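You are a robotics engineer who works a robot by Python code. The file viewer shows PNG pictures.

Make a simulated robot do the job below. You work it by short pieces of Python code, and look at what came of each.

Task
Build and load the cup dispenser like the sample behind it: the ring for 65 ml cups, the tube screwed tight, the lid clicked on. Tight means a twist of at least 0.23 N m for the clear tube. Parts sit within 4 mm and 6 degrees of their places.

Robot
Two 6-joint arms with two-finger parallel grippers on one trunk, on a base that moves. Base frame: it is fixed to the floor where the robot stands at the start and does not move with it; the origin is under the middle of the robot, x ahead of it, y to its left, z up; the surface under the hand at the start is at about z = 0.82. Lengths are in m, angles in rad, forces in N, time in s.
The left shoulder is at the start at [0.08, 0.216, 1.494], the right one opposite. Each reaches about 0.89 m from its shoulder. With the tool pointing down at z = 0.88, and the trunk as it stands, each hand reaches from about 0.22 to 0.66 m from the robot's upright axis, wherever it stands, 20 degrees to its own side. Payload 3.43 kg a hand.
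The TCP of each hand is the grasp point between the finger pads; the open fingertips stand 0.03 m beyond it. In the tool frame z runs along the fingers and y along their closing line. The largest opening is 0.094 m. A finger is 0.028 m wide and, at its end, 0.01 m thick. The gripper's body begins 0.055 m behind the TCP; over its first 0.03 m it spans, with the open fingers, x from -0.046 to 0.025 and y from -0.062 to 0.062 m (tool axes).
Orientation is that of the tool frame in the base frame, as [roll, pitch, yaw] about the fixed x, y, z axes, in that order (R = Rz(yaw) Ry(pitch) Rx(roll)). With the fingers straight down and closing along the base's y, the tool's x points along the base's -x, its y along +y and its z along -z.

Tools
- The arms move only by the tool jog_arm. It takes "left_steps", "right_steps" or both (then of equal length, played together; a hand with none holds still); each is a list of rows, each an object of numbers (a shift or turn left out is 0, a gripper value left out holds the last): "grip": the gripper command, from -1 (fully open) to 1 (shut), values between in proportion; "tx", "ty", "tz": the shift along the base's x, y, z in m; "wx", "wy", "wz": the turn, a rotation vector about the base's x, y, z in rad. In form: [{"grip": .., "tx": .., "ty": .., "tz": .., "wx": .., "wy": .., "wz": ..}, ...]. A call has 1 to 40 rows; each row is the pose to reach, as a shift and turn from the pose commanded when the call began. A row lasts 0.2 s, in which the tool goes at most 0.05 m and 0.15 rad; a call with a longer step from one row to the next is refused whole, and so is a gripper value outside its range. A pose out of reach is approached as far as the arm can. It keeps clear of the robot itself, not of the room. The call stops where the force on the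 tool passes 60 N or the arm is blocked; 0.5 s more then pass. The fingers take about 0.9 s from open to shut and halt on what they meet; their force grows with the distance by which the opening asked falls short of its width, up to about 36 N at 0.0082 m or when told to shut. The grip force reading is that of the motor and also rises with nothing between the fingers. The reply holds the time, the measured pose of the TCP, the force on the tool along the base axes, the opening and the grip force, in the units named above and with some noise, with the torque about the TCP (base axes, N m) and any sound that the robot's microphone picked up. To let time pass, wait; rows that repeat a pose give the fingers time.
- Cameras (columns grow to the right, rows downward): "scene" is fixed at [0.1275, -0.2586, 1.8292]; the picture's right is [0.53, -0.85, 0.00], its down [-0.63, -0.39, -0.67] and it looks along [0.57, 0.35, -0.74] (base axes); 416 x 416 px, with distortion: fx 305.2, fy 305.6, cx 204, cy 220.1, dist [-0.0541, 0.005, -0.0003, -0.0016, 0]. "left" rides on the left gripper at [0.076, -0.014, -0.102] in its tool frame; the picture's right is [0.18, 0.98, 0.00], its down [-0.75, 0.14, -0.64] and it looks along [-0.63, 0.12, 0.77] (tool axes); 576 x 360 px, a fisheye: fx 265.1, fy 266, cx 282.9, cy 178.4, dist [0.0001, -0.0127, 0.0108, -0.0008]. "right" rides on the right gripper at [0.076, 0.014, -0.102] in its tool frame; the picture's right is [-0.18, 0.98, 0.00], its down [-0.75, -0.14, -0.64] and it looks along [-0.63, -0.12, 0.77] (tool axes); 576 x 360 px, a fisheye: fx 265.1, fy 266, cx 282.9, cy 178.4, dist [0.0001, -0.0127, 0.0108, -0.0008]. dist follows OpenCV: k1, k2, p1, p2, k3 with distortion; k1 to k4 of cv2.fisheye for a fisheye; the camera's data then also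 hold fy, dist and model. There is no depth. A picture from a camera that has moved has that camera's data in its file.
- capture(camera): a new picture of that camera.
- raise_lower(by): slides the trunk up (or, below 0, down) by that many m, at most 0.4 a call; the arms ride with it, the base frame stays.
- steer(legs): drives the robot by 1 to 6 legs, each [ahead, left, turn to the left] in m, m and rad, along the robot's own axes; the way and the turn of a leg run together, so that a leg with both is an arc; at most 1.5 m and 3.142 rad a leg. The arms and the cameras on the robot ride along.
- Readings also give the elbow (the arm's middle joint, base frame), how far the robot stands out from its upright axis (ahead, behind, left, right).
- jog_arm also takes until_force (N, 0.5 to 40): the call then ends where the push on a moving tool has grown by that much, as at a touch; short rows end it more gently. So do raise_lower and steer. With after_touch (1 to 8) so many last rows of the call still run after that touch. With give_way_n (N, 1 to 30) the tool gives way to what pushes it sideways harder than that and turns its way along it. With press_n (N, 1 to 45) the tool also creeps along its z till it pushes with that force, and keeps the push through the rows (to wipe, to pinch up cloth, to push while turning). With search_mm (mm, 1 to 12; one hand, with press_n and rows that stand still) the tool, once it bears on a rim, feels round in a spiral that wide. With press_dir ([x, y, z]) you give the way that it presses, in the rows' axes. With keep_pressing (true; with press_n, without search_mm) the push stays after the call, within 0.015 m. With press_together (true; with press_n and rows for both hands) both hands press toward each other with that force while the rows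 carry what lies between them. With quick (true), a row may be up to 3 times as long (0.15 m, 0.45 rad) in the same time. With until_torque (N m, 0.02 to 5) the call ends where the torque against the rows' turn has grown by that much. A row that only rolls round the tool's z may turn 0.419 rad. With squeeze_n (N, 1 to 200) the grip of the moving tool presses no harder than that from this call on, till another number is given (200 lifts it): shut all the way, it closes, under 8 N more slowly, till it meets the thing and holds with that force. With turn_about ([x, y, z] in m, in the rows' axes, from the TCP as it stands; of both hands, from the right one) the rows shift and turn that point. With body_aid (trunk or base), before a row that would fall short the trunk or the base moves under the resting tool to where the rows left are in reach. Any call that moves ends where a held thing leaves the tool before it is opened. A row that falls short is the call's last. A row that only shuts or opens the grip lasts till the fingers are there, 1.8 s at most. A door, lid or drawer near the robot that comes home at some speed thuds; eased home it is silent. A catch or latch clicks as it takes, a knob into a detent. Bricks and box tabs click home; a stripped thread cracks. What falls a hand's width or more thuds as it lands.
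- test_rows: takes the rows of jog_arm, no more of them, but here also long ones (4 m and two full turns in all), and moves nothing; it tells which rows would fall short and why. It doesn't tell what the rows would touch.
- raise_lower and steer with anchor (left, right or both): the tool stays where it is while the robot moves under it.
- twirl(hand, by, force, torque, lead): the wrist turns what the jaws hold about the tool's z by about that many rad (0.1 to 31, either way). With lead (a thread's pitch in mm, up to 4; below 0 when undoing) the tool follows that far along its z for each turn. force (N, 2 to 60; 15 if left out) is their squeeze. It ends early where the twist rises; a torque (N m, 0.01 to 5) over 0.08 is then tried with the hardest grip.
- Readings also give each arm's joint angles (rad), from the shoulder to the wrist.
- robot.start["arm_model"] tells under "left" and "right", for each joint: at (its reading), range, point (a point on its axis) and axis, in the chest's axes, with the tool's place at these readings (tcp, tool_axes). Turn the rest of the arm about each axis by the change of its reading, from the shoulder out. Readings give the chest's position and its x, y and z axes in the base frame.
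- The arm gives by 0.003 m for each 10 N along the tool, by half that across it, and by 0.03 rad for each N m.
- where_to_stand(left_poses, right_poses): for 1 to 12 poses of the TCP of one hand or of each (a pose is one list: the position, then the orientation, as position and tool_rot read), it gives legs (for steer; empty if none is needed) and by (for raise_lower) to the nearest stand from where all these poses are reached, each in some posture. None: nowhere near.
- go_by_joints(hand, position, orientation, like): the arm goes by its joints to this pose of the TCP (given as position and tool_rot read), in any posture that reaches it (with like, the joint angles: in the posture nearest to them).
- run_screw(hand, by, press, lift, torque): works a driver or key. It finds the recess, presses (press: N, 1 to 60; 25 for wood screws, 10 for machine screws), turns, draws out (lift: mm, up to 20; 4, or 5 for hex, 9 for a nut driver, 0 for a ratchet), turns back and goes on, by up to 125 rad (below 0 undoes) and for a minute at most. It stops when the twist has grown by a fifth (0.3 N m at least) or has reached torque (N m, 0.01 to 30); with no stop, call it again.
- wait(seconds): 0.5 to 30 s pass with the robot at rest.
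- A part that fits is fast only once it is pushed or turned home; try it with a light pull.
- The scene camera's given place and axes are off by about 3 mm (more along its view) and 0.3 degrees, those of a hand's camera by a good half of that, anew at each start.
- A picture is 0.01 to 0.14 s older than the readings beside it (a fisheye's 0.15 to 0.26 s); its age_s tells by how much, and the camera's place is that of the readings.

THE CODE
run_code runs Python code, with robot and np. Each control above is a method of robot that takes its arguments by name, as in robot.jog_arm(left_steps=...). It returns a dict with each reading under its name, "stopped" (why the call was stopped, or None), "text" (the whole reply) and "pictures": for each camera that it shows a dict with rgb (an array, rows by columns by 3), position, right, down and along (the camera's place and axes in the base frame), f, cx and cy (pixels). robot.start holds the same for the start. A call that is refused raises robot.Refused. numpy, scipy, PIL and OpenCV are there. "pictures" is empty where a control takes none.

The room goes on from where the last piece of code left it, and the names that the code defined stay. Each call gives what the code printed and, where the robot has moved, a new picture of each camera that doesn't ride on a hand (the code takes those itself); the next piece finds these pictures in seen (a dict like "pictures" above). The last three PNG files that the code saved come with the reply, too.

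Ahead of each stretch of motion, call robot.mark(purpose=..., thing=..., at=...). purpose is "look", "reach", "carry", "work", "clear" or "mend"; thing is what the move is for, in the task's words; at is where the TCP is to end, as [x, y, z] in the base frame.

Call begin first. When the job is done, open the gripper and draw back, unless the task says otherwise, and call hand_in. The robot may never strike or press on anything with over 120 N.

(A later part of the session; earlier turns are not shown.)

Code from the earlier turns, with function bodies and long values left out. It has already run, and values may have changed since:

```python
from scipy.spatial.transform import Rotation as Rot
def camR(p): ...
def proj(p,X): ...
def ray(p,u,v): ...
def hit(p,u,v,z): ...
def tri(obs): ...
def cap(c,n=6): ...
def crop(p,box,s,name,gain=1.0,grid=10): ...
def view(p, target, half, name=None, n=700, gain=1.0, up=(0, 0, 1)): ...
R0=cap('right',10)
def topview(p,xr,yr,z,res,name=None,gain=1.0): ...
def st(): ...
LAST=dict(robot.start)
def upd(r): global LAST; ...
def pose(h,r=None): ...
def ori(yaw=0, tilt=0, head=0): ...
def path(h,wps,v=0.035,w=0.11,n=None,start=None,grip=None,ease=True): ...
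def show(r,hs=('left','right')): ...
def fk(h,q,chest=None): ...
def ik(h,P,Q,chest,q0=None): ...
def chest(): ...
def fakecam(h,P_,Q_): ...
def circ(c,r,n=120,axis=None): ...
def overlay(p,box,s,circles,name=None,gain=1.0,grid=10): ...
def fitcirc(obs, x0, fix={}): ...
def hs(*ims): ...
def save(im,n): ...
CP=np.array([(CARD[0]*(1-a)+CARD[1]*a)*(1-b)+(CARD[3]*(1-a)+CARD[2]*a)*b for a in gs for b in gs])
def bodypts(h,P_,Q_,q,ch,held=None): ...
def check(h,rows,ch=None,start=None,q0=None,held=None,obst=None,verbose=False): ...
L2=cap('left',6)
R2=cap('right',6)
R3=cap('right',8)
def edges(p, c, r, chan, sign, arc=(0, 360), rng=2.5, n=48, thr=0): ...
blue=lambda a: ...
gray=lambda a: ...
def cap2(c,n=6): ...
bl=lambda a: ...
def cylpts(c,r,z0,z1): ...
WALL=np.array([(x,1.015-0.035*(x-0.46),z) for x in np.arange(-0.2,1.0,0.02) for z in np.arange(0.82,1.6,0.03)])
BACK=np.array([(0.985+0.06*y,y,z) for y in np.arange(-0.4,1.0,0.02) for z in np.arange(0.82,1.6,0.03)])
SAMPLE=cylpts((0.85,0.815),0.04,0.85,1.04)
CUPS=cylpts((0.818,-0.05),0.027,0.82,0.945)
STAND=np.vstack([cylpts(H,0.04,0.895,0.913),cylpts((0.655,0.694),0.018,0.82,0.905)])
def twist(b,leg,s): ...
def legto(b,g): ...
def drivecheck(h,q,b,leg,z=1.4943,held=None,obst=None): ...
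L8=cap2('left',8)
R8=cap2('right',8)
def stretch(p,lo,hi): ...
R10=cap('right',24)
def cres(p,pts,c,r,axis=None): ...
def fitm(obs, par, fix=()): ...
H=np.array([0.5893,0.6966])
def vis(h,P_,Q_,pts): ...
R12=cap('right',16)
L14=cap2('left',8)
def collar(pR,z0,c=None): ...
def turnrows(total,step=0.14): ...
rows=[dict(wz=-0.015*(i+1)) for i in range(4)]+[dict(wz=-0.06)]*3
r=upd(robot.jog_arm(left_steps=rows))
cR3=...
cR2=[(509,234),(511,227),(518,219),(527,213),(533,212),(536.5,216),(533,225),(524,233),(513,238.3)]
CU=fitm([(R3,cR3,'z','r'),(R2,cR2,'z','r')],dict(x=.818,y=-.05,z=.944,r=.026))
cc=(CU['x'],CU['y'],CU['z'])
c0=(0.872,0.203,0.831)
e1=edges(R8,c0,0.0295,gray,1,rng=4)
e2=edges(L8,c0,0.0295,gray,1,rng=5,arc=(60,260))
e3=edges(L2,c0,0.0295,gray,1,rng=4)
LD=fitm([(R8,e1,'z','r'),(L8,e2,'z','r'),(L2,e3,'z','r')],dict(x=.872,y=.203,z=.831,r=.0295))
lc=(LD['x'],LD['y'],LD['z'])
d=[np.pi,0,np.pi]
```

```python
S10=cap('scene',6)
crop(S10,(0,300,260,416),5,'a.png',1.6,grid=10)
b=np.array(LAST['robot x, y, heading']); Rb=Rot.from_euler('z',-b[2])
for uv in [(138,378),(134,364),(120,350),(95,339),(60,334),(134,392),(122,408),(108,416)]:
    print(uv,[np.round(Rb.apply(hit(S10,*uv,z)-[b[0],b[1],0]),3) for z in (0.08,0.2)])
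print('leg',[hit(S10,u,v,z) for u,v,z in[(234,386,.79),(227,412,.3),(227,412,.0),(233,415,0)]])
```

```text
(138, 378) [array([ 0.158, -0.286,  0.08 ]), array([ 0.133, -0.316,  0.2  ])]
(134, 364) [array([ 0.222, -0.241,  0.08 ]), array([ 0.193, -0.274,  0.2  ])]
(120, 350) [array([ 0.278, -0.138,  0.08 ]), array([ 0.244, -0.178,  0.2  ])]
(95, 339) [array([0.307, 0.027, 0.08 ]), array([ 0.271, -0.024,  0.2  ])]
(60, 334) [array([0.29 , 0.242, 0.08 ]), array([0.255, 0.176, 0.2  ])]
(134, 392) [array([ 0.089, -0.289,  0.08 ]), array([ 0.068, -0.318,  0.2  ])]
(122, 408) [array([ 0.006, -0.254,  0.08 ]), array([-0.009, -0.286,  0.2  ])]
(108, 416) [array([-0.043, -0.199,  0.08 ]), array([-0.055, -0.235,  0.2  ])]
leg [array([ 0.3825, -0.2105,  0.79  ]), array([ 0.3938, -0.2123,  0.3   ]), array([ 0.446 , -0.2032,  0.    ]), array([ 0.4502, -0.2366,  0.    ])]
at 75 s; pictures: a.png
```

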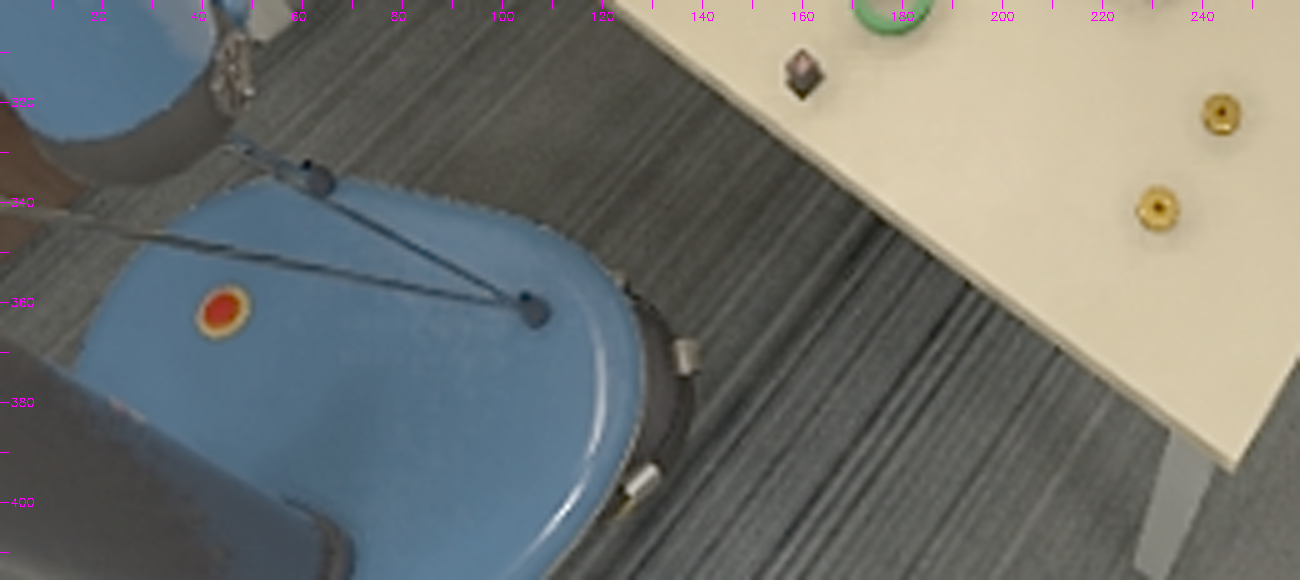

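```python
TUBE=cylpts(H,0.03,0.91,1.012)
OB2=np.vstack([CP,WALL,BACK,SAMPLE,CUPS,STAND,TUBE])
b=np.array(LAST['robot x, y, heading']); A2=np.array([0.26,0.165,np.radians(-10)]); leg=legto(b,A2); print(leg)
def via(Pw,Qw,goal,now):
    T=Rot.from_euler('z',now[2]-goal[2]); return T.apply(np.array(Pw)-[goal[0],goal[1],0])+[now[0],now[1],0],T*Qw
lidP=np.array([0.864,0.204]); cupP=np.array([0.820,-0.048])
Lt=via((*lidP,1.145),ori(-100,15,-18),A2,b); Rt=via((*cupP,1.135),ori(-10,10,0),A2,b); print(Lt[0],Rt[0])
pl,Ql=pose('left'); pr,Qr=pose('right')
lw=[(pl+[0,0,0.062],Ql),((0.583,0.735,1.11),ori(-85,8,10)),Lt]
rw_=[((0.50,0.51,1.08),ori(-5,25,30)),((0.575,0.545,1.135),ori(8,20,30)),Rt]
rrows=path('right',rw_,v=0.024,w=0.08); lrows=path('left',lw,n=len(rrows))
ql=check('left',lrows,obst=np.vstack([CP,WALL])); qr=check('right',rrows,obst=OB2)
drivecheck('left',ql,b,leg,obst=OB2); drivecheck('right',qr,b,leg,obst=OB2)
print(robot.test_rows(left_steps=lrows,right_steps=rrows)['text'])
def handgap(lrows,rrows):
    (pl,Ql),(pr,Qr)=pose('left'),pose('right'); ql=LAST['left_joint angles']; qr=LAST['right_joint angles']; w=9
    for a,c in zip(lrows,rrows):
        out=[]
        for h,rw,p0,Q0,q in(('left',a,pl,Ql,ql),('right',c,pr,Qr,qr)):
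            P_=p0+[rw.get(k,0) for k in('tx','ty','tz')]; Q_=Rot.from_rotvec([rw.get(k,0) for k in('wx','wy','wz')])*Q0
            q,_=ik(h,P_,Q_,chest(),q); out.append(bodypts(h,P_,Q_,q,chest()))
        w=min(w,min(np.linalg.norm(c1-c2)-r1-r2 for c1,r1,_ in out[0] for c2,r2,_ in out[1]))
    print('gap between arms',round(w,3))
handgap(lrows,rrows)
chA=[A2[0],A2[1],1.4943,A2[2]]
s0=(np.array([*lidP,1.145]),ori(-100,15,-18)); check('left',path('left',[((*lidP,1.02),ori(-100)),((*lidP,0.863),None)],start=s0),chA,s0,ql,obst=np.vstack([CP,BACK]))
s0=(np.array([*cupP,1.135]),ori(-10,10,0)); check('right',path('right',[((*cupP,1.05),ori(-10)),((*cupP,0.955),None)],start=s0),chA,s0,qr,obst=np.vstack([CP,BACK]))
```

```text
[0.15938884385539376, -0.34247611789010896, -0.531532925199433]
[0.5732 0.8275 1.145 ] [0.663  0.5879 1.135 ]
left rows 16 ik err 0.0 min q6 -1.97 clear (np.float64(0.073), 'body', 0) end q [-0.1481  0.4337  0.      1.7846 -0.0023 -1.9566 -1.4238]
right rows 16 ik err 0.0 min q6 -2.0 clear (np.float64(0.04), 'finger', 11) end q [-0.1953  0.4786  0.      1.6868 -0.0039 -1.991   0.1934]
left drive clear (np.float64(0.059), 'finger', np.float64(1.0)) end [0.866  0.2007 1.1453]
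right drive clear (np.float64(0.061), 'finger', np.float64(0.0)) end [ 0.822  -0.0513  1.1353]
every row is in reach
gap between arms 0.079
left rows 11 ik err 0.0 min q6 -1.95 clear (np.float64(0.061), 'finger', 0) end q [-0.1413  0.57    0.      0.6588  0.0001 -1.2289 -1.4295]
right rows 8 ik err 0.0 min q6 -1.98 clear (np.float64(0.106), 'body', 6) end q [-0.2002  0.4823  0.      1.1083  0.0001 -1.5907  0.2002]
at 75 s; pictures: scene
```

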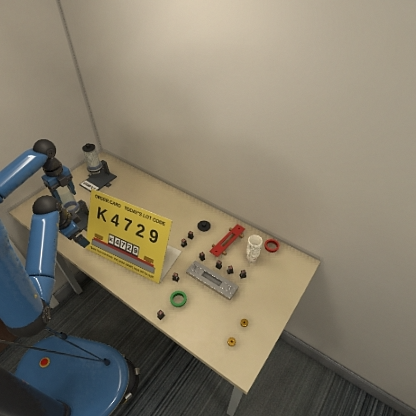

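```python
Lt=via((*lidP,1.145),ori(-100,18,-18),A2,b); Rt=via((*cupP,1.135),ori(-10,14,0),A2,b)
lw=[(pl+[0,0,0.062],Ql),((0.583,0.735,1.11),ori(-85,11,10)),Lt]
rw_=[((0.495,0.51,1.085),ori(-5,28,30)),((0.572,0.545,1.14),ori(8,25,30)),Rt]
rrows=path('right',rw_,v=0.024,w=0.08); lrows=path('left',lw,n=len(rrows),grip=-0.8)
ql=check('left',lrows,obst=np.vstack([CP,WALL])); qr=check('right',rrows,obst=OB2)
robot.mark(purpose='clear',thing='clear tube',at=list(Lt[0]))
r=upd(robot.jog_arm(left_steps=[dict(grip=-0.8)]+lrows,right_steps=[dict(grip=-1.0)]+rrows,squeeze_n=200)); show(r)
L19=cap2('left',8); R19=cap2('right',8)
overlay(L19,(0,0,576,360),2,[((*H,1.011),0.0295)],'a.png',1.1,grid=20); overlay(R19,(0,0,576,360),2,[((*H,1.011),0.0295)],'b.png',1.1,grid=20)
```

```text
left rows 16 ik err 0.0 min q6 -1.93 clear (np.float64(0.073), 'body', 0) end q [-0.1483  0.4051  0.      1.8209 -0.0028 -1.912  -1.4238]
right rows 16 ik err 0.0 min q6 -1.94 clear (np.float64(0.044), 'finger', 12) end q [-0.1959  0.4407  0.      1.7401 -0.0054 -1.9367  0.1933]
t 78.9 stopped: None
left [0.5747, 0.8278, 1.1463] [2.832, 0.035, 1.914] F [-0.1, -0.9, -0.6] T [0.0, -0.01, 0.02] open 0.084 gf 0.0 q [-0.15, 0.408, 0.0, 1.824, -0.009, -1.92, -1.433]
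right [0.6625, 0.5883, 1.135] [3.099, 0.239, -2.793] F [0.9, 0.5, 0.1] T [0.02, -0.02, -0.01] open 0.0937 gf 0.1 q [-0.202, 0.443, 0.0, 1.742, -0.009, -1.943, 0.199]
base [0.0723, 0.4877, 0.357] chest [0.0711, 0.4908, 1.494]
["left joints allow a turn about the tool's z of: [1.571, -4.363]", "right joints allow a turn about the tool's z of: [2.793, -3.142]", 'stops so far: 1, the hardest at 62 N']
at 79 s; pictures: scene, a.png, b.png
```

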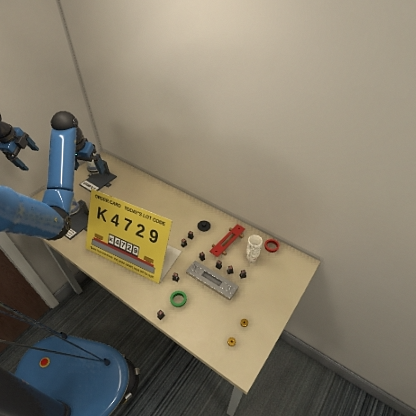

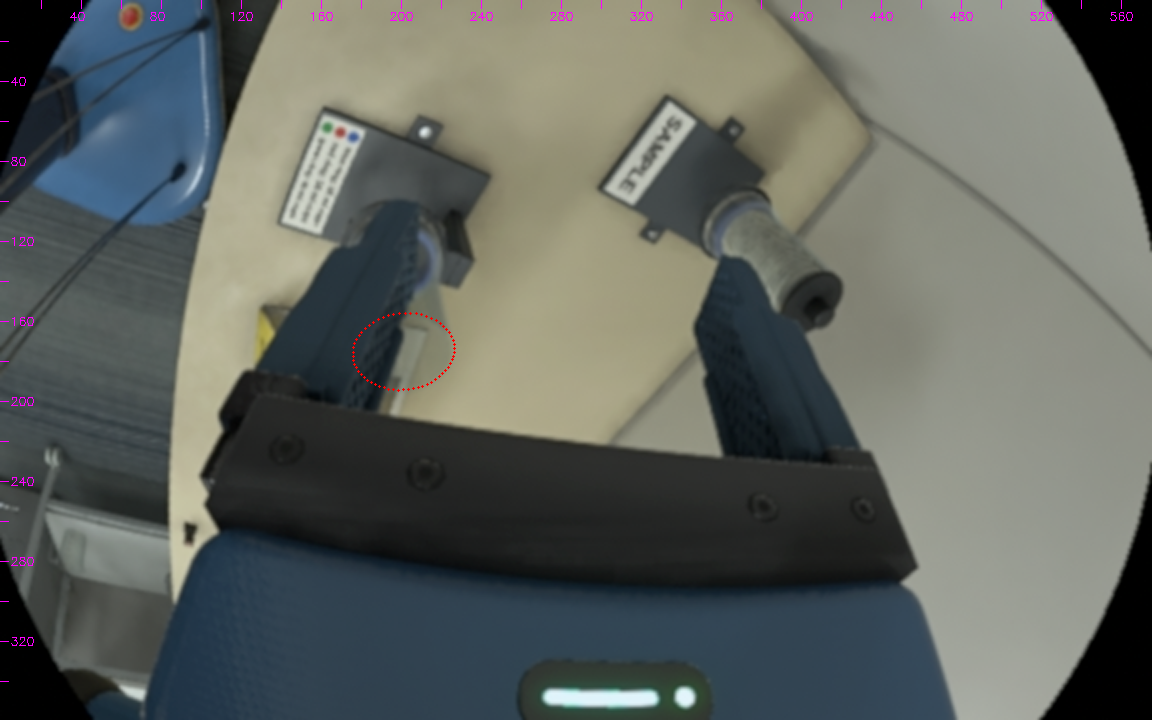

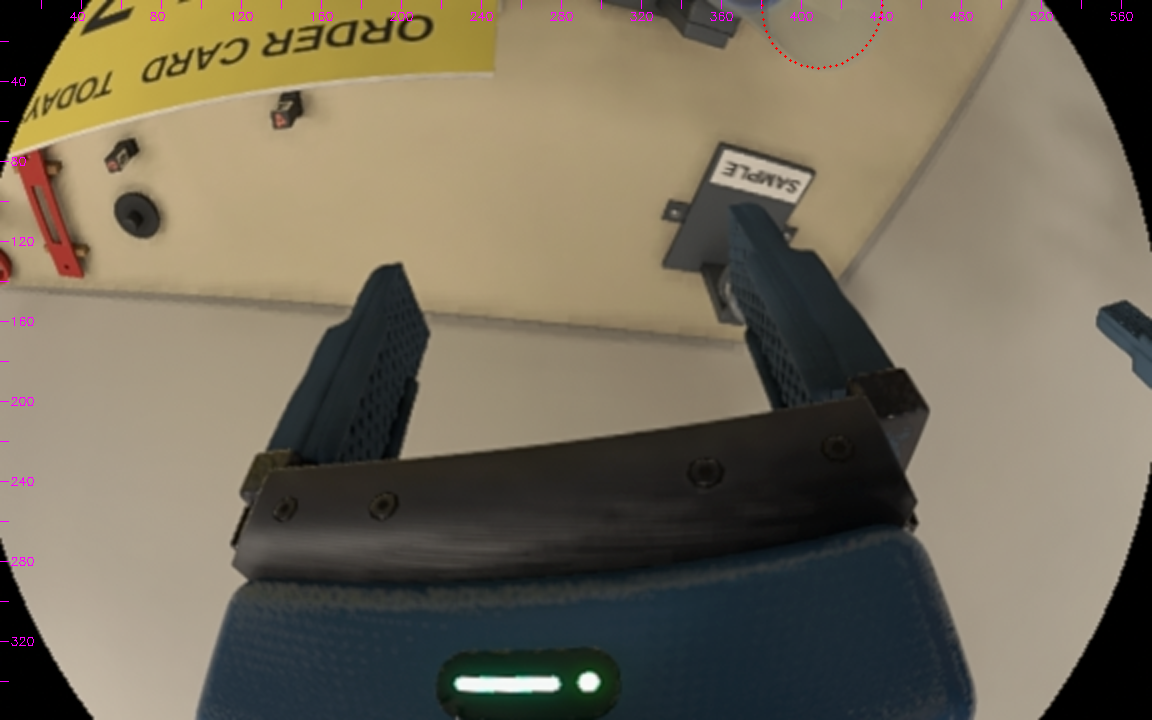

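```python
robot.mark(purpose='reach',thing='stack of cups (right hand) and lid (left hand)',at=[0.82,-0.048,0.955])
r=upd(robot.steer(legs=[leg])); show(r)
L20=cap2('left',8); R20=cap2('right',8)
overlay(L20,(0,0,576,360),2,[((*lidP,0.831),0.0295),((*cupP,0.941),0.026)],'a.png',1.1,grid=20); overlay(R20,(0,0,576,360),2,[((*lidP,0.831),0.0295),((*cupP,0.941),0.026)],'b.png',1.1,grid=20)
```

```text
t 81.8 stopped: None
left [0.8618, 0.1997, 1.146] [2.831, 0.038, 1.38] F [0.0, -0.6, 0.6] T [-0.01, 0.0, 0.0] open 0.084 gf 0.0 q [-0.15, 0.405, 0.0, 1.827, -0.005, -1.918, -1.433]
right [0.8194, -0.05, 1.1343] [3.098, 0.241, 2.957] F [0.7, -0.6, 0.6] T [-0.03, -0.01, 0.01] open 0.0937 gf 0.0 q [-0.202, 0.442, 0.0, 1.745, -0.009, -1.941, 0.201]
base [0.2582, 0.1644, -0.177] chest [0.2588, 0.1637, 1.4945]
['stops so far: 1, the hardest at 62 N']
at 82 s; pictures: scene, a.png, b.png
```

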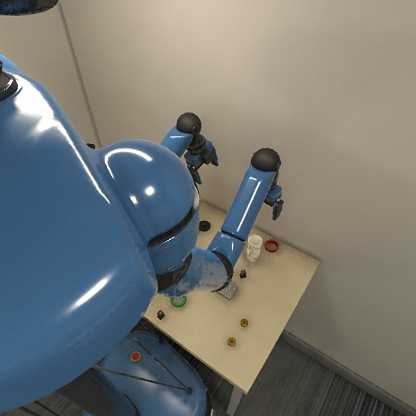

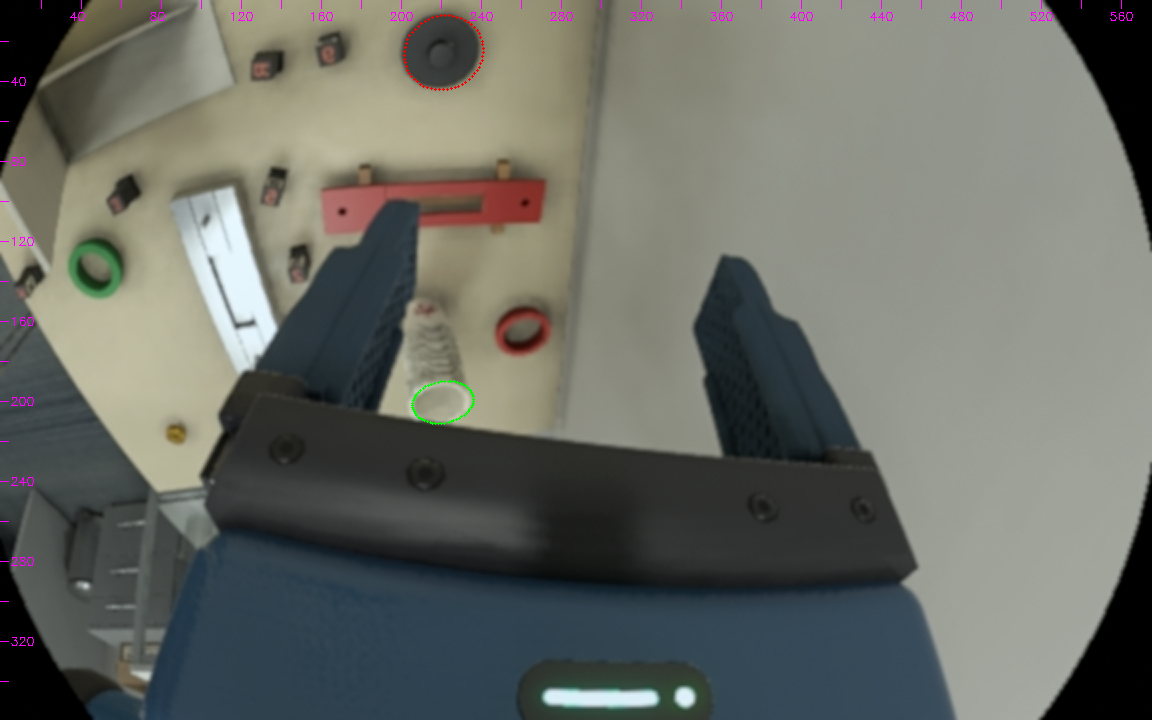

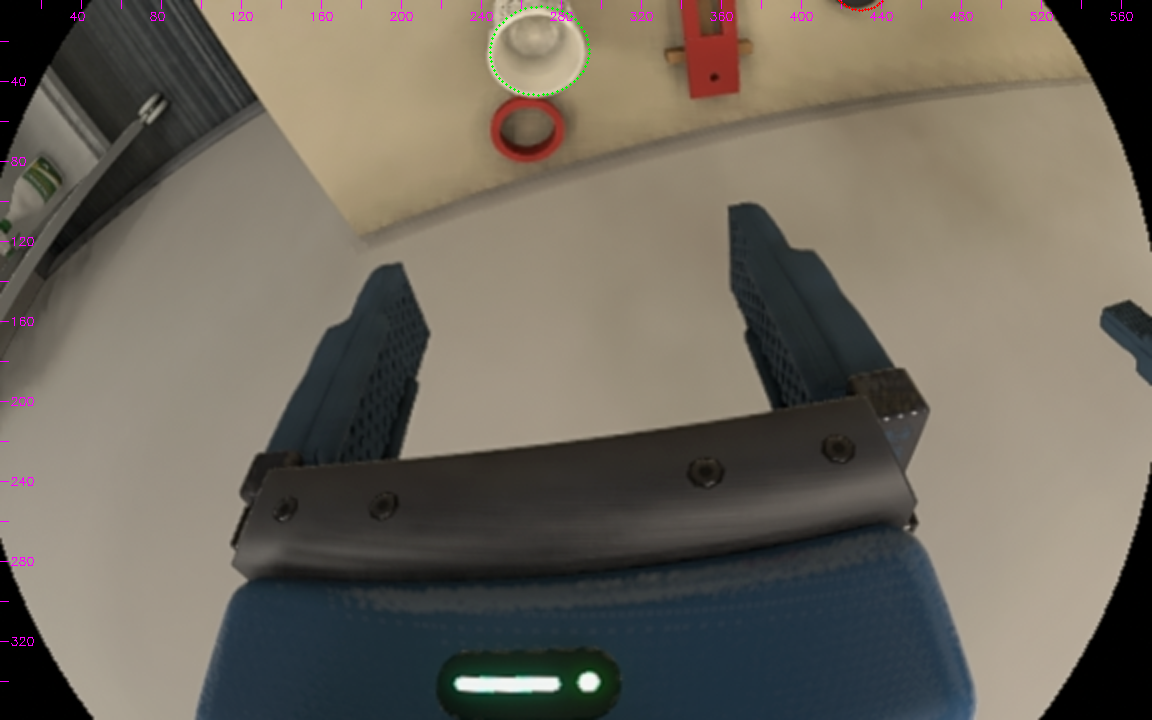

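```python
lrows=path('left',[((0.863,0.203,1.02),ori(-100)),((0.863,0.204,0.905),ori(-100))],v=0.024,w=0.07,grip=(-0.8,-0.15))
rrows=path('right',[((0.82,-0.049,1.05),ori(-10)),((0.82,-0.049,0.998),ori(-10))],n=len(lrows))
check('left',lrows,obst=np.vstack([CP,BACK])); check('right',rrows,obst=np.vstack([CP,BACK]))
r=upd(robot.jog_arm(left_steps=lrows,right_steps=rrows)); show(r)
L21=cap2('left',10); R21=cap2('right',10)
overlay(L21,(215,50,355,170),8,[((*lidP,0.831),0.0295),((*lidP,0.847),0.01)],'a.png',1.8,grid=10); overlay(R21,(215,20,355,170),7,[((*cupP,0.941),0.026)],'b.png',1.0,grid=10)
crop(L21,(0,0,576,360),2,'c.png',1.1,grid=20)
```

```text
left rows 14 ik err 0.0 min q6 -1.91 clear (np.float64(0.062), 'finger', 0) end q [-0.136   0.4923  0.      0.9323  0.0001 -1.4248 -1.4323]
right rows 14 ik err 0.0 min q6 -1.93 clear (np.float64(0.106), 'body', 8) end q [-0.2033  0.484   0.      1.2396  0.0001 -1.7237  0.2009]
t 85.1 stopped: None
left [0.8636, 0.2049, 0.9055] [-3.14, -0.001, 1.393] F [0.1, -0.2, 0.2] T [0.02, 0.03, 0.0] open 0.0541 gf 0.1 q [-0.138, 0.497, 0.0, 0.929, 0.0, -1.428, -1.435]
right [0.8168, -0.0458, 0.9995] [-3.141, 0.006, 2.968] F [-1.3, -0.9, 0.3] T [0.0, -0.02, 0.02] open 0.0937 gf 0.0 q [-0.202, 0.473, 0.0, 1.265, -0.002, -1.733, 0.197]
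base [0.2582, 0.1647, -0.177] chest [0.2582, 0.1675, 1.4942]
["left joints allow a turn about the tool's z of: [1.571, -4.363]", "right joints allow a turn about the tool's z of: [2.793, -3.142]", 'stops so far: 1, the hardest at 62 N']
at 85 s; pictures: scene, a.png, b.png, c.png
```

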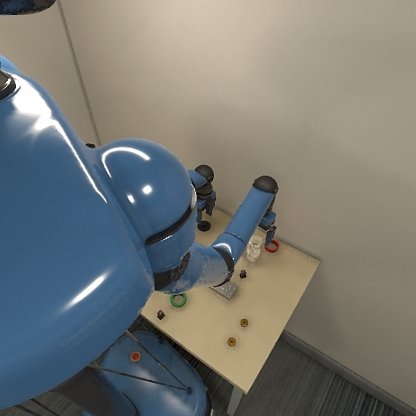

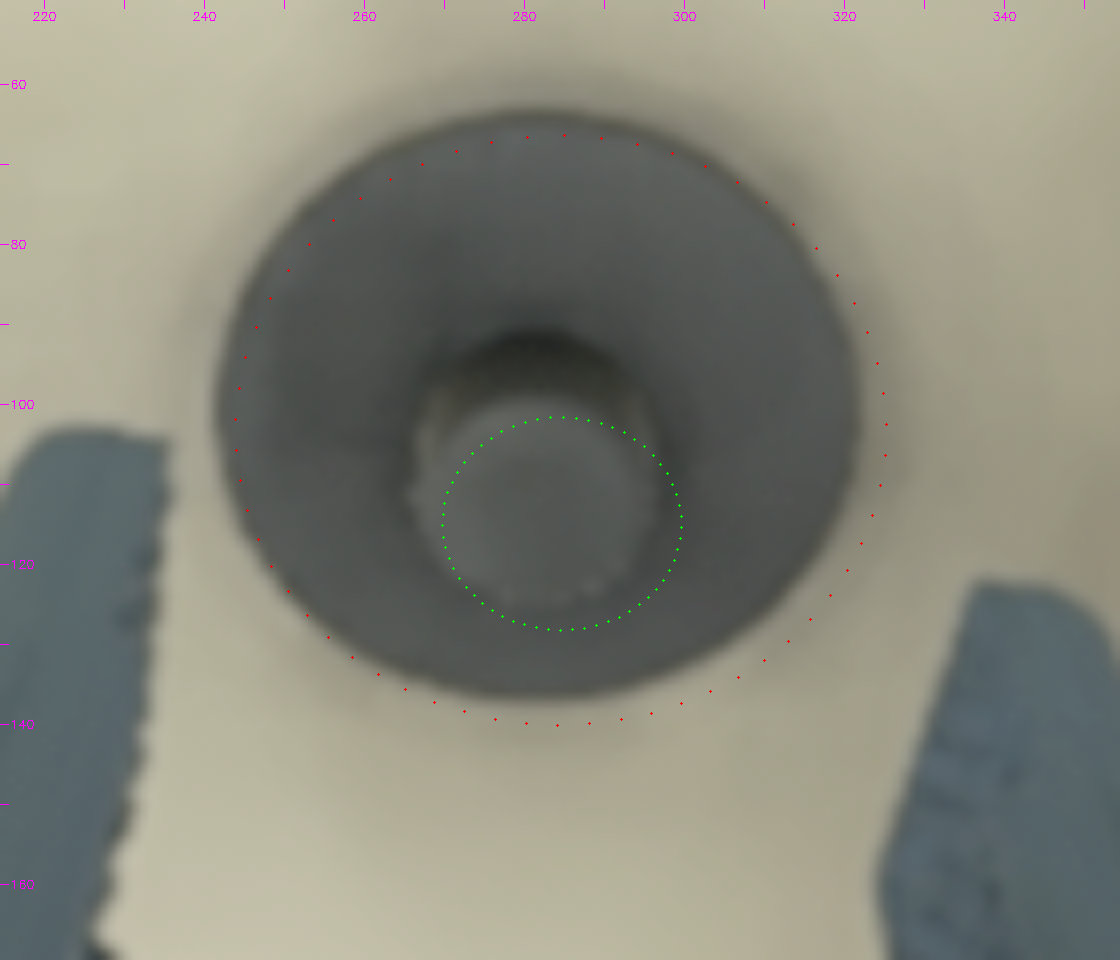

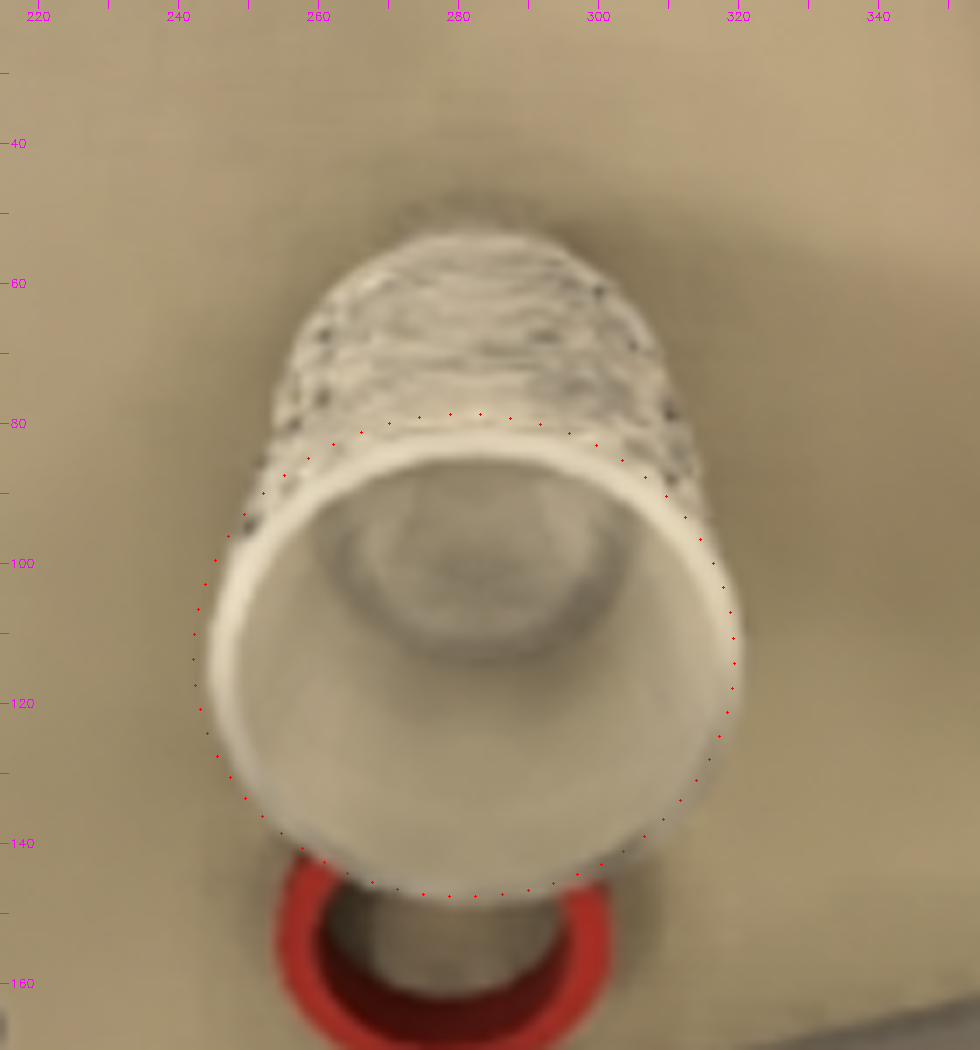

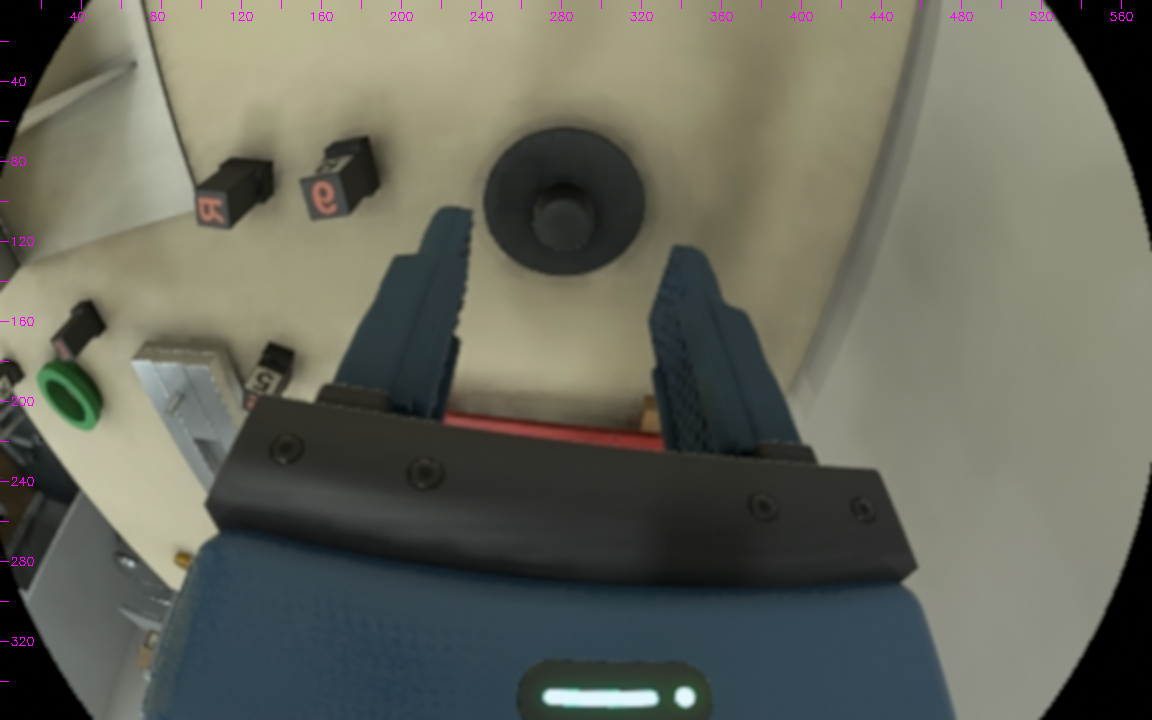

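```python
def tcp_from(h,pic):
    s=1 if h=='left' else -1
    ref={'left':L14,'right':R12}[h]
    M=np.array([[0.1826*s,0.9832,0],[-.7545,.1407*s,-.641],[-.6304,.117*s,.7673]]); U,_,Vt=np.linalg.svd(M); M=U@Vt
    Q=Rot.from_matrix(camR(pic).T@M); return pic['position']-Q.apply([0.076,-0.014*s,-0.102]),Q
for h,pic in(('left',L21),('right',R21),('left',L14),('right',R10)): p_,Q_=tcp_from(h,pic); print(h,p_,Q_.as_euler('xyz'))
c0=(0.862,0.2065,0.831)
e1=edges(L21,c0,0.0295,gray,1,rng=4,arc=(170,350)); e1=edges(L21,c0,0.0295,gray,1,rng=4)
e2=edges(R8,(0.8648,0.2047,0.825),0.0295,gray,1,rng=3,arc=(-60,120)); e3=edges(R19,c0,0.0295,gray,1,rng=4,arc=(-110,30)); e4=edges(R0,c0,0.0295,gray,1,rng=4)
kn=[(266,112),(269,104),(275,100),(282,98.7),(290,101),(296,108),(296.5,115),(292,122.5),(282,125.7),(272,122)]
kb=[(269,97),(275,92),(282,90.5),(289,92.5),(294,97)]
LD=fitm([(L21,e1,'z','r'),(R8,e2,'z','r'),(R19,e3,'z','r'),(L21,kn,'zk','rk'),(L21,kb,'z','rk')],dict(x=.862,y=.206,z=.831,r=.0295,zk=.847,rk=.01))
LD2=fitm([(L21,e1,'z','r'),(L21,kn,'zk','rk'),(L21,kb,'z','rk')],dict(x=.862,y=.206,z=.831,r=.0295,zk=.847,rk=.01),fix=('z',))
cR=[(244,114),(246.5,101),(255,90),(268,83),(283,80.7),(298,84),(311,92),(318.5,103),(320.7,114),(317,129),(308,140),(296,146.5),(283,149),(268,146.5),(256,139),(247,127)]
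eL=edges(L20,(0.819,-0.048,0.941),0.0255,gray,-1,rng=2.5,arc=(-30,30),n=5)
CU=fitm([(R21,cR,'z','r'),(R3,cR3,'z','r'),(R2,cR2,'z','r')],dict(x=.82,y=-.048,z=.942,r=.026))
CU2=fitm([(R21,cR,'z','r')],dict(x=.82,y=-.048,z=.942,r=.026),fix=('z',))
```

```text
left [0.8627 0.2061 0.9057] [-3.1409  0.0006  1.3941]
right [ 0.8183 -0.0457  0.9996] [-3.1409  0.006   2.9679]
left [0.586  0.6971 1.0094] [ 3.1395 -0.0038 -0.384 ]
right [0.591  0.6958 0.976 ] [ 3.1346  0.0022 -2.7077]
{'x': 0.8621, 'y': 0.2052, 'z': 0.8291, 'r': 0.0298, 'zk': 0.8452, 'rk': 0.0101} rms 0.8
{'x': 0.8619, 'y': 0.2062, 'z': 0.831, 'r': 0.0294, 'zk': 0.8474, 'rk': 0.01} rms 0.3
{'x': 0.8215, 'y': -0.0474, 'z': 0.9403, 'r': 0.0261} rms 0.87
{'x': 0.821, 'y': -0.0472, 'z': 0.942, 'r': 0.0257} rms 0.29
at 85 s; pictures: none, as the robot has not moved
```

```python
sl=tcp_from('left',L21); sr=tcp_from('right',R21)
lrows=path('left',[((0.862,0.206,0.885),sl[1]),((0.862,0.206,0.8628),sl[1])],n=8,start=sl,grip=(-0.15,0.1))
rrows=path('right',[((0.821,-0.0472,0.98),ori(-10)),((0.821,-0.0472,0.955),ori(-10))],n=8,start=sr,grip=(-1,-0.65))
r=upd(robot.jog_arm(left_steps=lrows,right_steps=rrows,until_force=4)); show(r)
L22=cap2('left',6); R22=cap2('right',6)
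pl,Ql=tcp_from('left',L22); pr,Qr=tcp_from('right',R22); print(pl,pr)
save(hs(overlay(L22,(215,60,355,200),5,[((*pl[:2],0.830),0.0295),((*pl[:2],0.846),0.01)],None,1.8,grid=10),overlay(R22,(205,40,365,210),5,[((*pr[:2],0.941),0.026)],None,1.0,grid=10)),'a.png')
```

```text
t 87.9 stopped: None
left [0.8629, 0.2052, 0.8611] [-3.139, -0.001, 1.393] F [-0.6, -0.9, -0.7] T [-0.01, 0.0, -0.01] open 0.0425 gf 0.0 q [-0.14, 0.571, 0.0, 0.658, 0.0, -1.232, -1.433]
right [0.8219, -0.0478, 0.9557] [3.14, -0.009, 2.969] F [0.1, 0.3, 0.4] T [0.01, -0.01, 0.03] open 0.0779 gf 0.1 q [-0.197, 0.497, 0.0, 1.087, 0.003, -1.593, 0.192]
base [0.2582, 0.1647, -0.177] chest [0.2583, 0.1675, 1.4942]
["left joints allow a turn about the tool's z of: [1.571, -4.363]", "right joints allow a turn about the tool's z of: [2.793, -3.142]", 'stops so far: 1, the hardest at 62 N']
[0.8631 0.206  0.8623] [ 0.8213 -0.0482  0.9564]
at 88 s; pictures: scene, a.png
```

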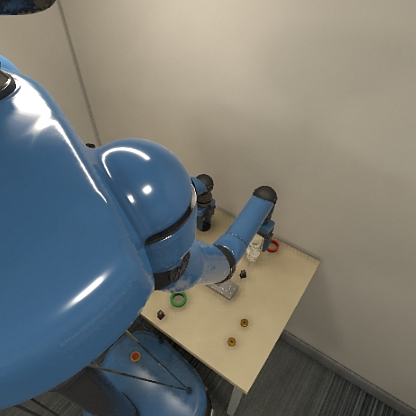

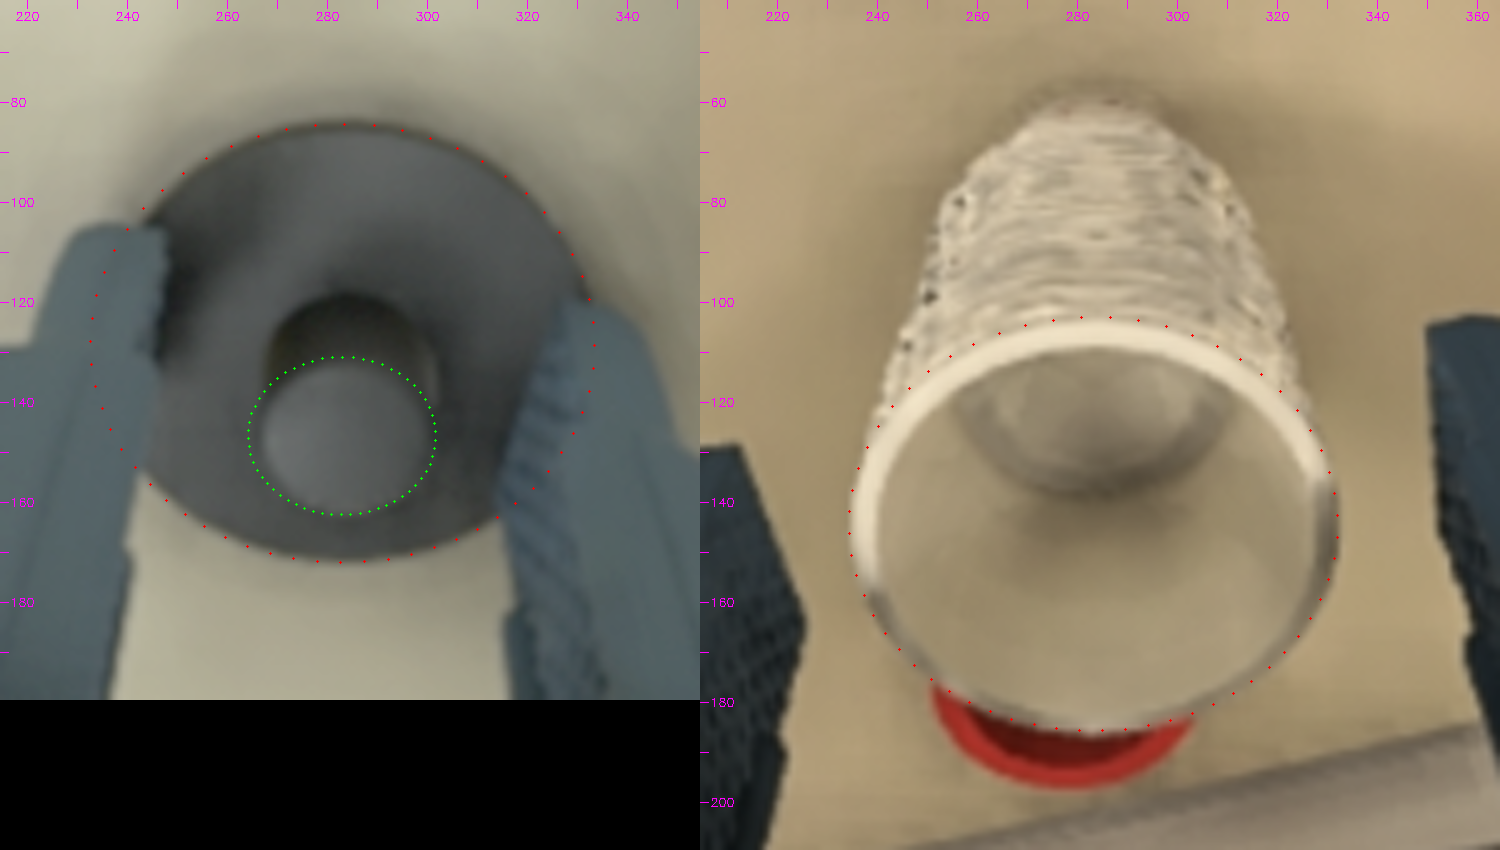

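```python
r=upd(robot.jog_arm(left_steps=[dict(grip=1.0)]*2,right_steps=[dict(grip=1.0)]*2,squeeze_n=10)); show(r)
assert r['left_opening']>0.012 and r['right_opening']>0.04
robot.mark(purpose='carry',thing='stack of cups (right hand) and lid (left hand)',at=[H[0],H[1],1.045])
rows=[dict(tz=z) for z in (0.003,0.011,0.022,0.033,0.04)]
r=upd(robot.jog_arm(left_steps=rows,right_steps=rows)); show(r)
L23=cap2('left',6); R23=cap2('right',6); S23=cap('scene',6)
pl,Ql=tcp_from('left',L23); pr,Qr=tcp_from('right',R23); print(pl,pr)
save(hs(overlay(L23,(215,60,355,200),5,[(pl+Ql.apply([0,0,.032]),0.0295)],None,1.8,grid=10),overlay(R23,(205,40,365,210),5,[(pr+Qr.apply([0,0,.015]),0.026)],None,1.0,grid=10)),'a.png')
crop(S23,(185,195,295,285),9,'b.png',1.2)
```

```text
t 90.7 stopped: None
left [0.862, 0.2061, 0.8635] [3.141, 0.0, 1.392] F [-1.2, 0.3, 0.9] T [-0.02, 0.01, -0.04] open 0.0185 gf 9.1 q [-0.14, 0.56, 0.0, 0.677, 0.0, -1.236, -1.433]
right [0.8208, -0.0483, 0.9568] [-3.138, -0.005, 2.969] F [0.4, 0.2, 0.3] T [-0.01, 0.01, 0.01] open 0.0513 gf 9.4 q [-0.197, 0.496, 0.0, 1.091, -0.002, -1.593, 0.194]
base [0.2582, 0.1647, -0.177] chest [0.2581, 0.1675, 1.4942]
["left joints allow a turn about the tool's z of: [1.571, -4.363]", "right joints allow a turn about the tool's z of: [2.793, -3.142]", 'stops so far: 1, the hardest at 62 N']
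t 92.2 stopped: None
left [0.8629, 0.2053, 0.9013] [3.141, 0.0, 1.392] F [-0.3, -0.6, -0.5] T [0.0, -0.01, 0.02] open 0.0185 gf 9.6 q [-0.14, 0.492, 0.0, 0.925, 0.0, -1.415, -1.433]
right [0.8215, -0.0478, 0.9945] [-3.138, -0.005, 2.969] F [1.1, -1.0, 0.2] T [0.0, -0.01, 0.02] open 0.0513 gf 9.7 q [-0.199, 0.49, 0.0, 1.223, -0.002, -1.721, 0.194]
base [0.2582, 0.1647, -0.177] chest [0.2583, 0.1675, 1.4941]
["left joints allow a turn about the tool's z of: [1.571, -4.363]", "right joints allow a turn about the tool's z of: [2.793, -3.142]", 'stops so far: 1, the hardest at 62 N']
[0.8619 0.2072 0.9022] [ 0.8208 -0.049   0.9958]
at 92 s; pictures: scene, a.png, b.png
```

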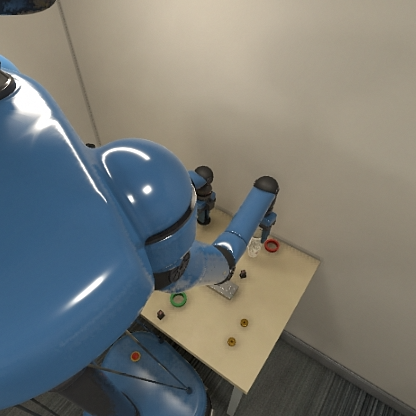

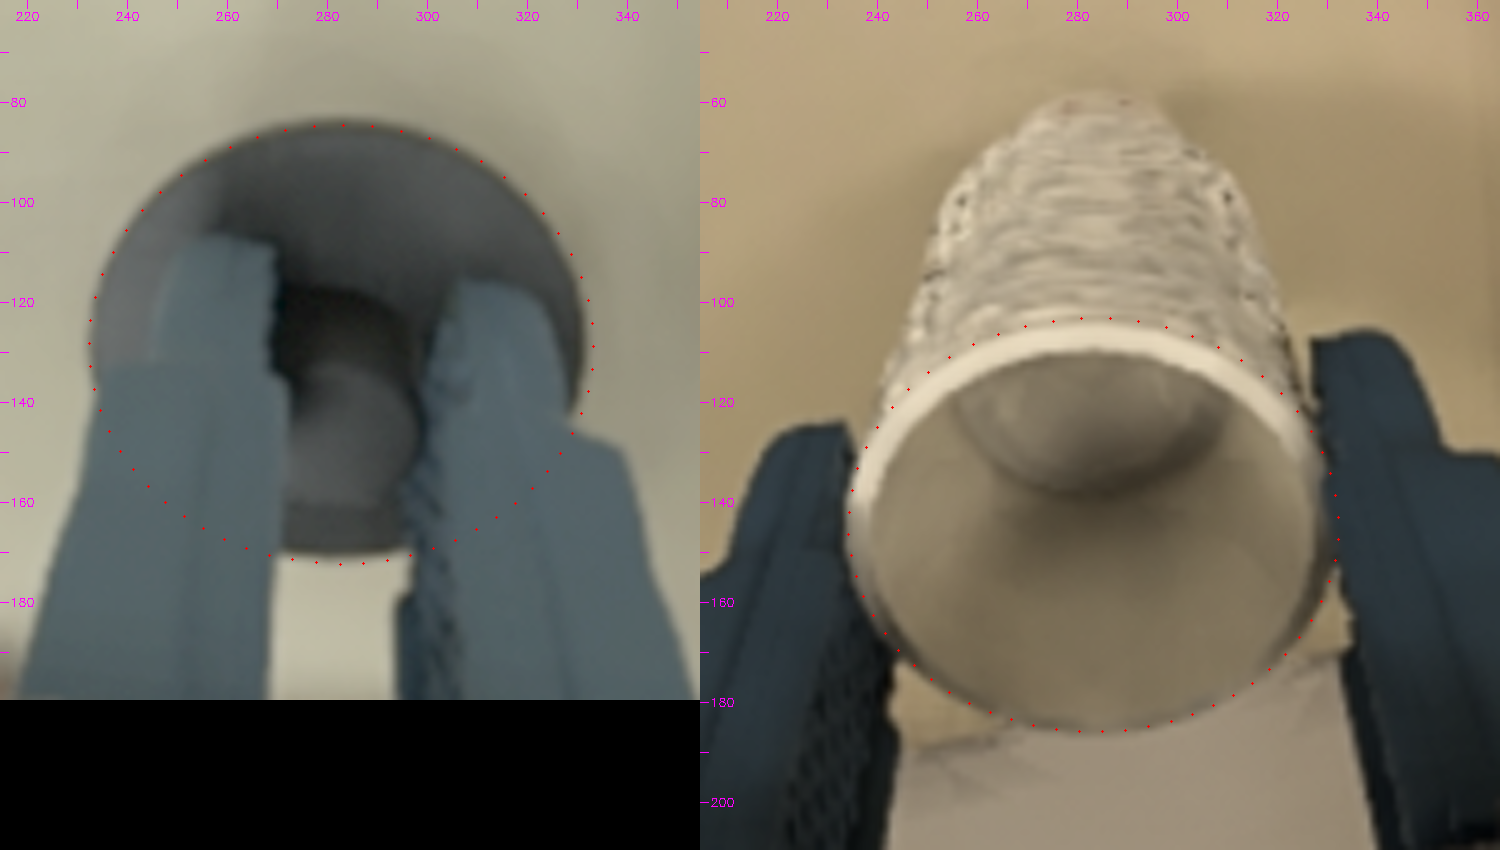

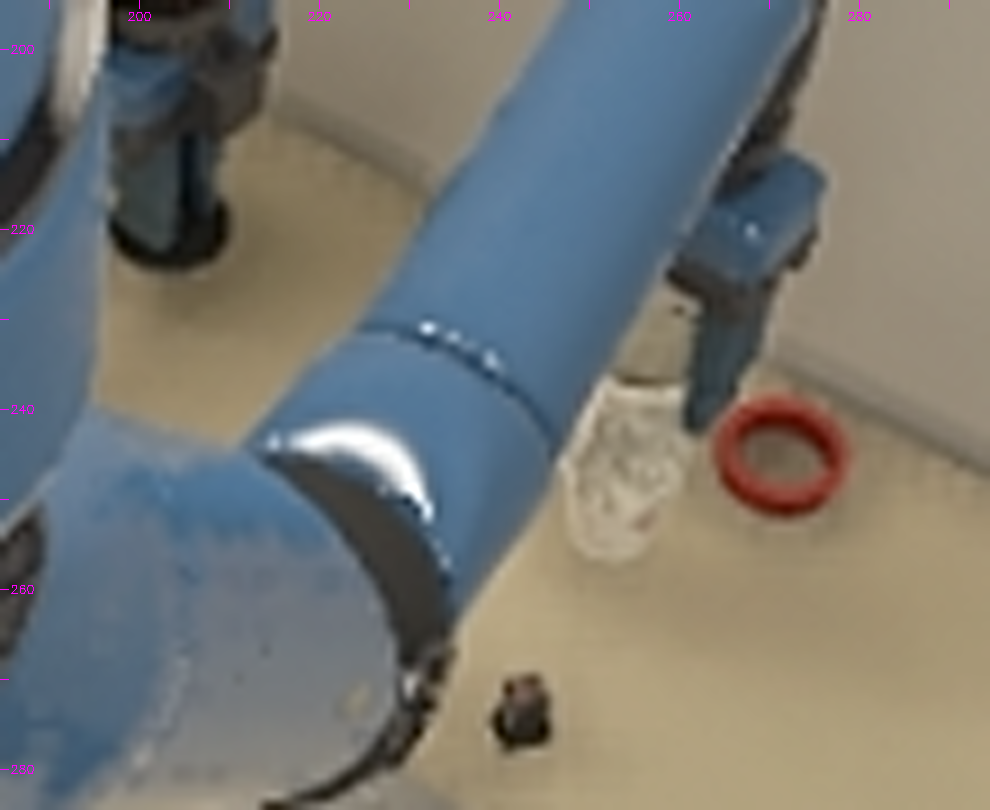

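```python
OB3=np.vstack([CP,WALL,BACK,SAMPLE,STAND,TUBE])
b=np.array(LAST['robot x, y, heading']); B2=np.array([0.015,0.465,np.radians(16)]); leg=legto(b,B2); print(leg)
Rt=via((H[0]+0.003,H[1]-0.02,1.225),ori(35,7,43),B2,b); Lt=via((0.515,0.86,1.14),ori(16,18,18),B2,b); print(Lt[0],Rt[0])
pl,Ql=pose('left'); pr,Qr=pose('right')
lw=[((0.863,0.215,0.99),ori(-80)),((0.866,0.27,1.085),ori(-42,9,-10)),Lt]
rw_=[((0.825,-0.043,1.07),ori(-8)),((0.85,0.02,1.17),ori(0,5,10)),Rt]
lrows=path('left',lw,v=0.028,w=0.115); rrows=path('right',rw_,n=len(lrows))
ql=check('left',lrows,obst=OB3,held=(0.04,0.03)); qr=check('right',rrows,obst=OB3,held=(0.12,0.026))
drivecheck('left',ql,b,leg,obst=OB3,held=(0.02,0.03)); drivecheck('right',qr,b,leg,obst=OB3,held=(0.12,0.022))
handgap(lrows,rrows)
print(robot.test_rows(left_steps=lrows,right_steps=rrows)['text'])
chB=[B2[0],B2[1],1.4943,B2[2]]
for h,z,yaw,q0 in[('right',1.04,35,qr),('right',1.165,35,qr),('right',1.18,35,qr),('left',1.04,5,ql),('left',1.1,5,ql)]:
    print(h,z,ik(h,np.array([*H,z]),ori(yaw),chB,q0))
print(proj(fakecam('left',np.array([0.515,0.86,1.14]),ori(16,18,18)),[(*H,0.9),(*H,1.01),(*H,1.06),(*H,1.15)]))
```

```text
[-0.22952126945788848, 0.3150617367331088, 0.4562526803190927]
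[0.8811 0.299  1.14  ] [0.8697 0.1003 1.225 ]
left rows 18 ik err 0.0 min q6 -1.91 clear (np.float64(0.06), 'body', 6) end q [ 0.0478  0.3891  0.      1.8286  0.0043 -1.9036 -0.0457]
right rows 18 ik err 0.0176 min q6 -2.01 clear (np.float64(0.068), 'body', 17) end q [-0.448   0.7998  0.      1.3782  0.0035 -2.0071  0.1182]
left drive clear (np.float64(0.083), 'body', np.float64(0.0)) end [0.5181 0.8574 1.1402]
right drive clear (np.float64(0.057), 'held', np.float64(0.85)) end [0.6028 0.6806 1.2174]
gap between arms 0.068
right hand would fall short: row 9, 10, 11, 12, 13, 14, 15, 16, 17, 18 (row 9: joint 5 at its end (1 is at the shoulder); short by 0.016 m and 0.017 rad; no clear posture reaches the last pose from here; it does with the base -0.071 m ahead and 0.071 to the left; it does with the tool turned by [0.209, -0.157, 0.017] rad about the base axes; with body_aid the robot looks for a place from which the rows are in reach)
right 1.04 (array([-0.4814,  0.8014,  0.    ,  0.8099,  0.0001, -1.6114,  0.1498]), np.float64(2.9998364438817755e-13))
right 1.165 (array([-0.4814,  0.8517,  0.    ,  1.1082,  0.0001, -1.96  ,  0.1498]), np.float64(4.571465305564895e-15))
right 1.18 (array([-0.4814,  0.8668,  0.    ,  1.1274,  0.0001, -1.9943,  0.1498]), np.float64(1.5084182490278942e-08))
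left 1.04 (array([-0.2748,  0.6119,  0.    ,  1.1558,  0.0001, -1.7678,  0.0829]), np.float64(7.39502330901253e-10))
left 1.1 (array([-0.2748,  0.6437,  0.    ,  1.2898,  0.0001, -1.9337,  0.0829]), np.float64(2.224003584963588e-10))
[[150.0772   5.4942]
 [105.8929  49.7821]
 [ 79.6255  81.6215]
 [ 25.7916 167.8001]]
at 92 s; pictures: scene
```

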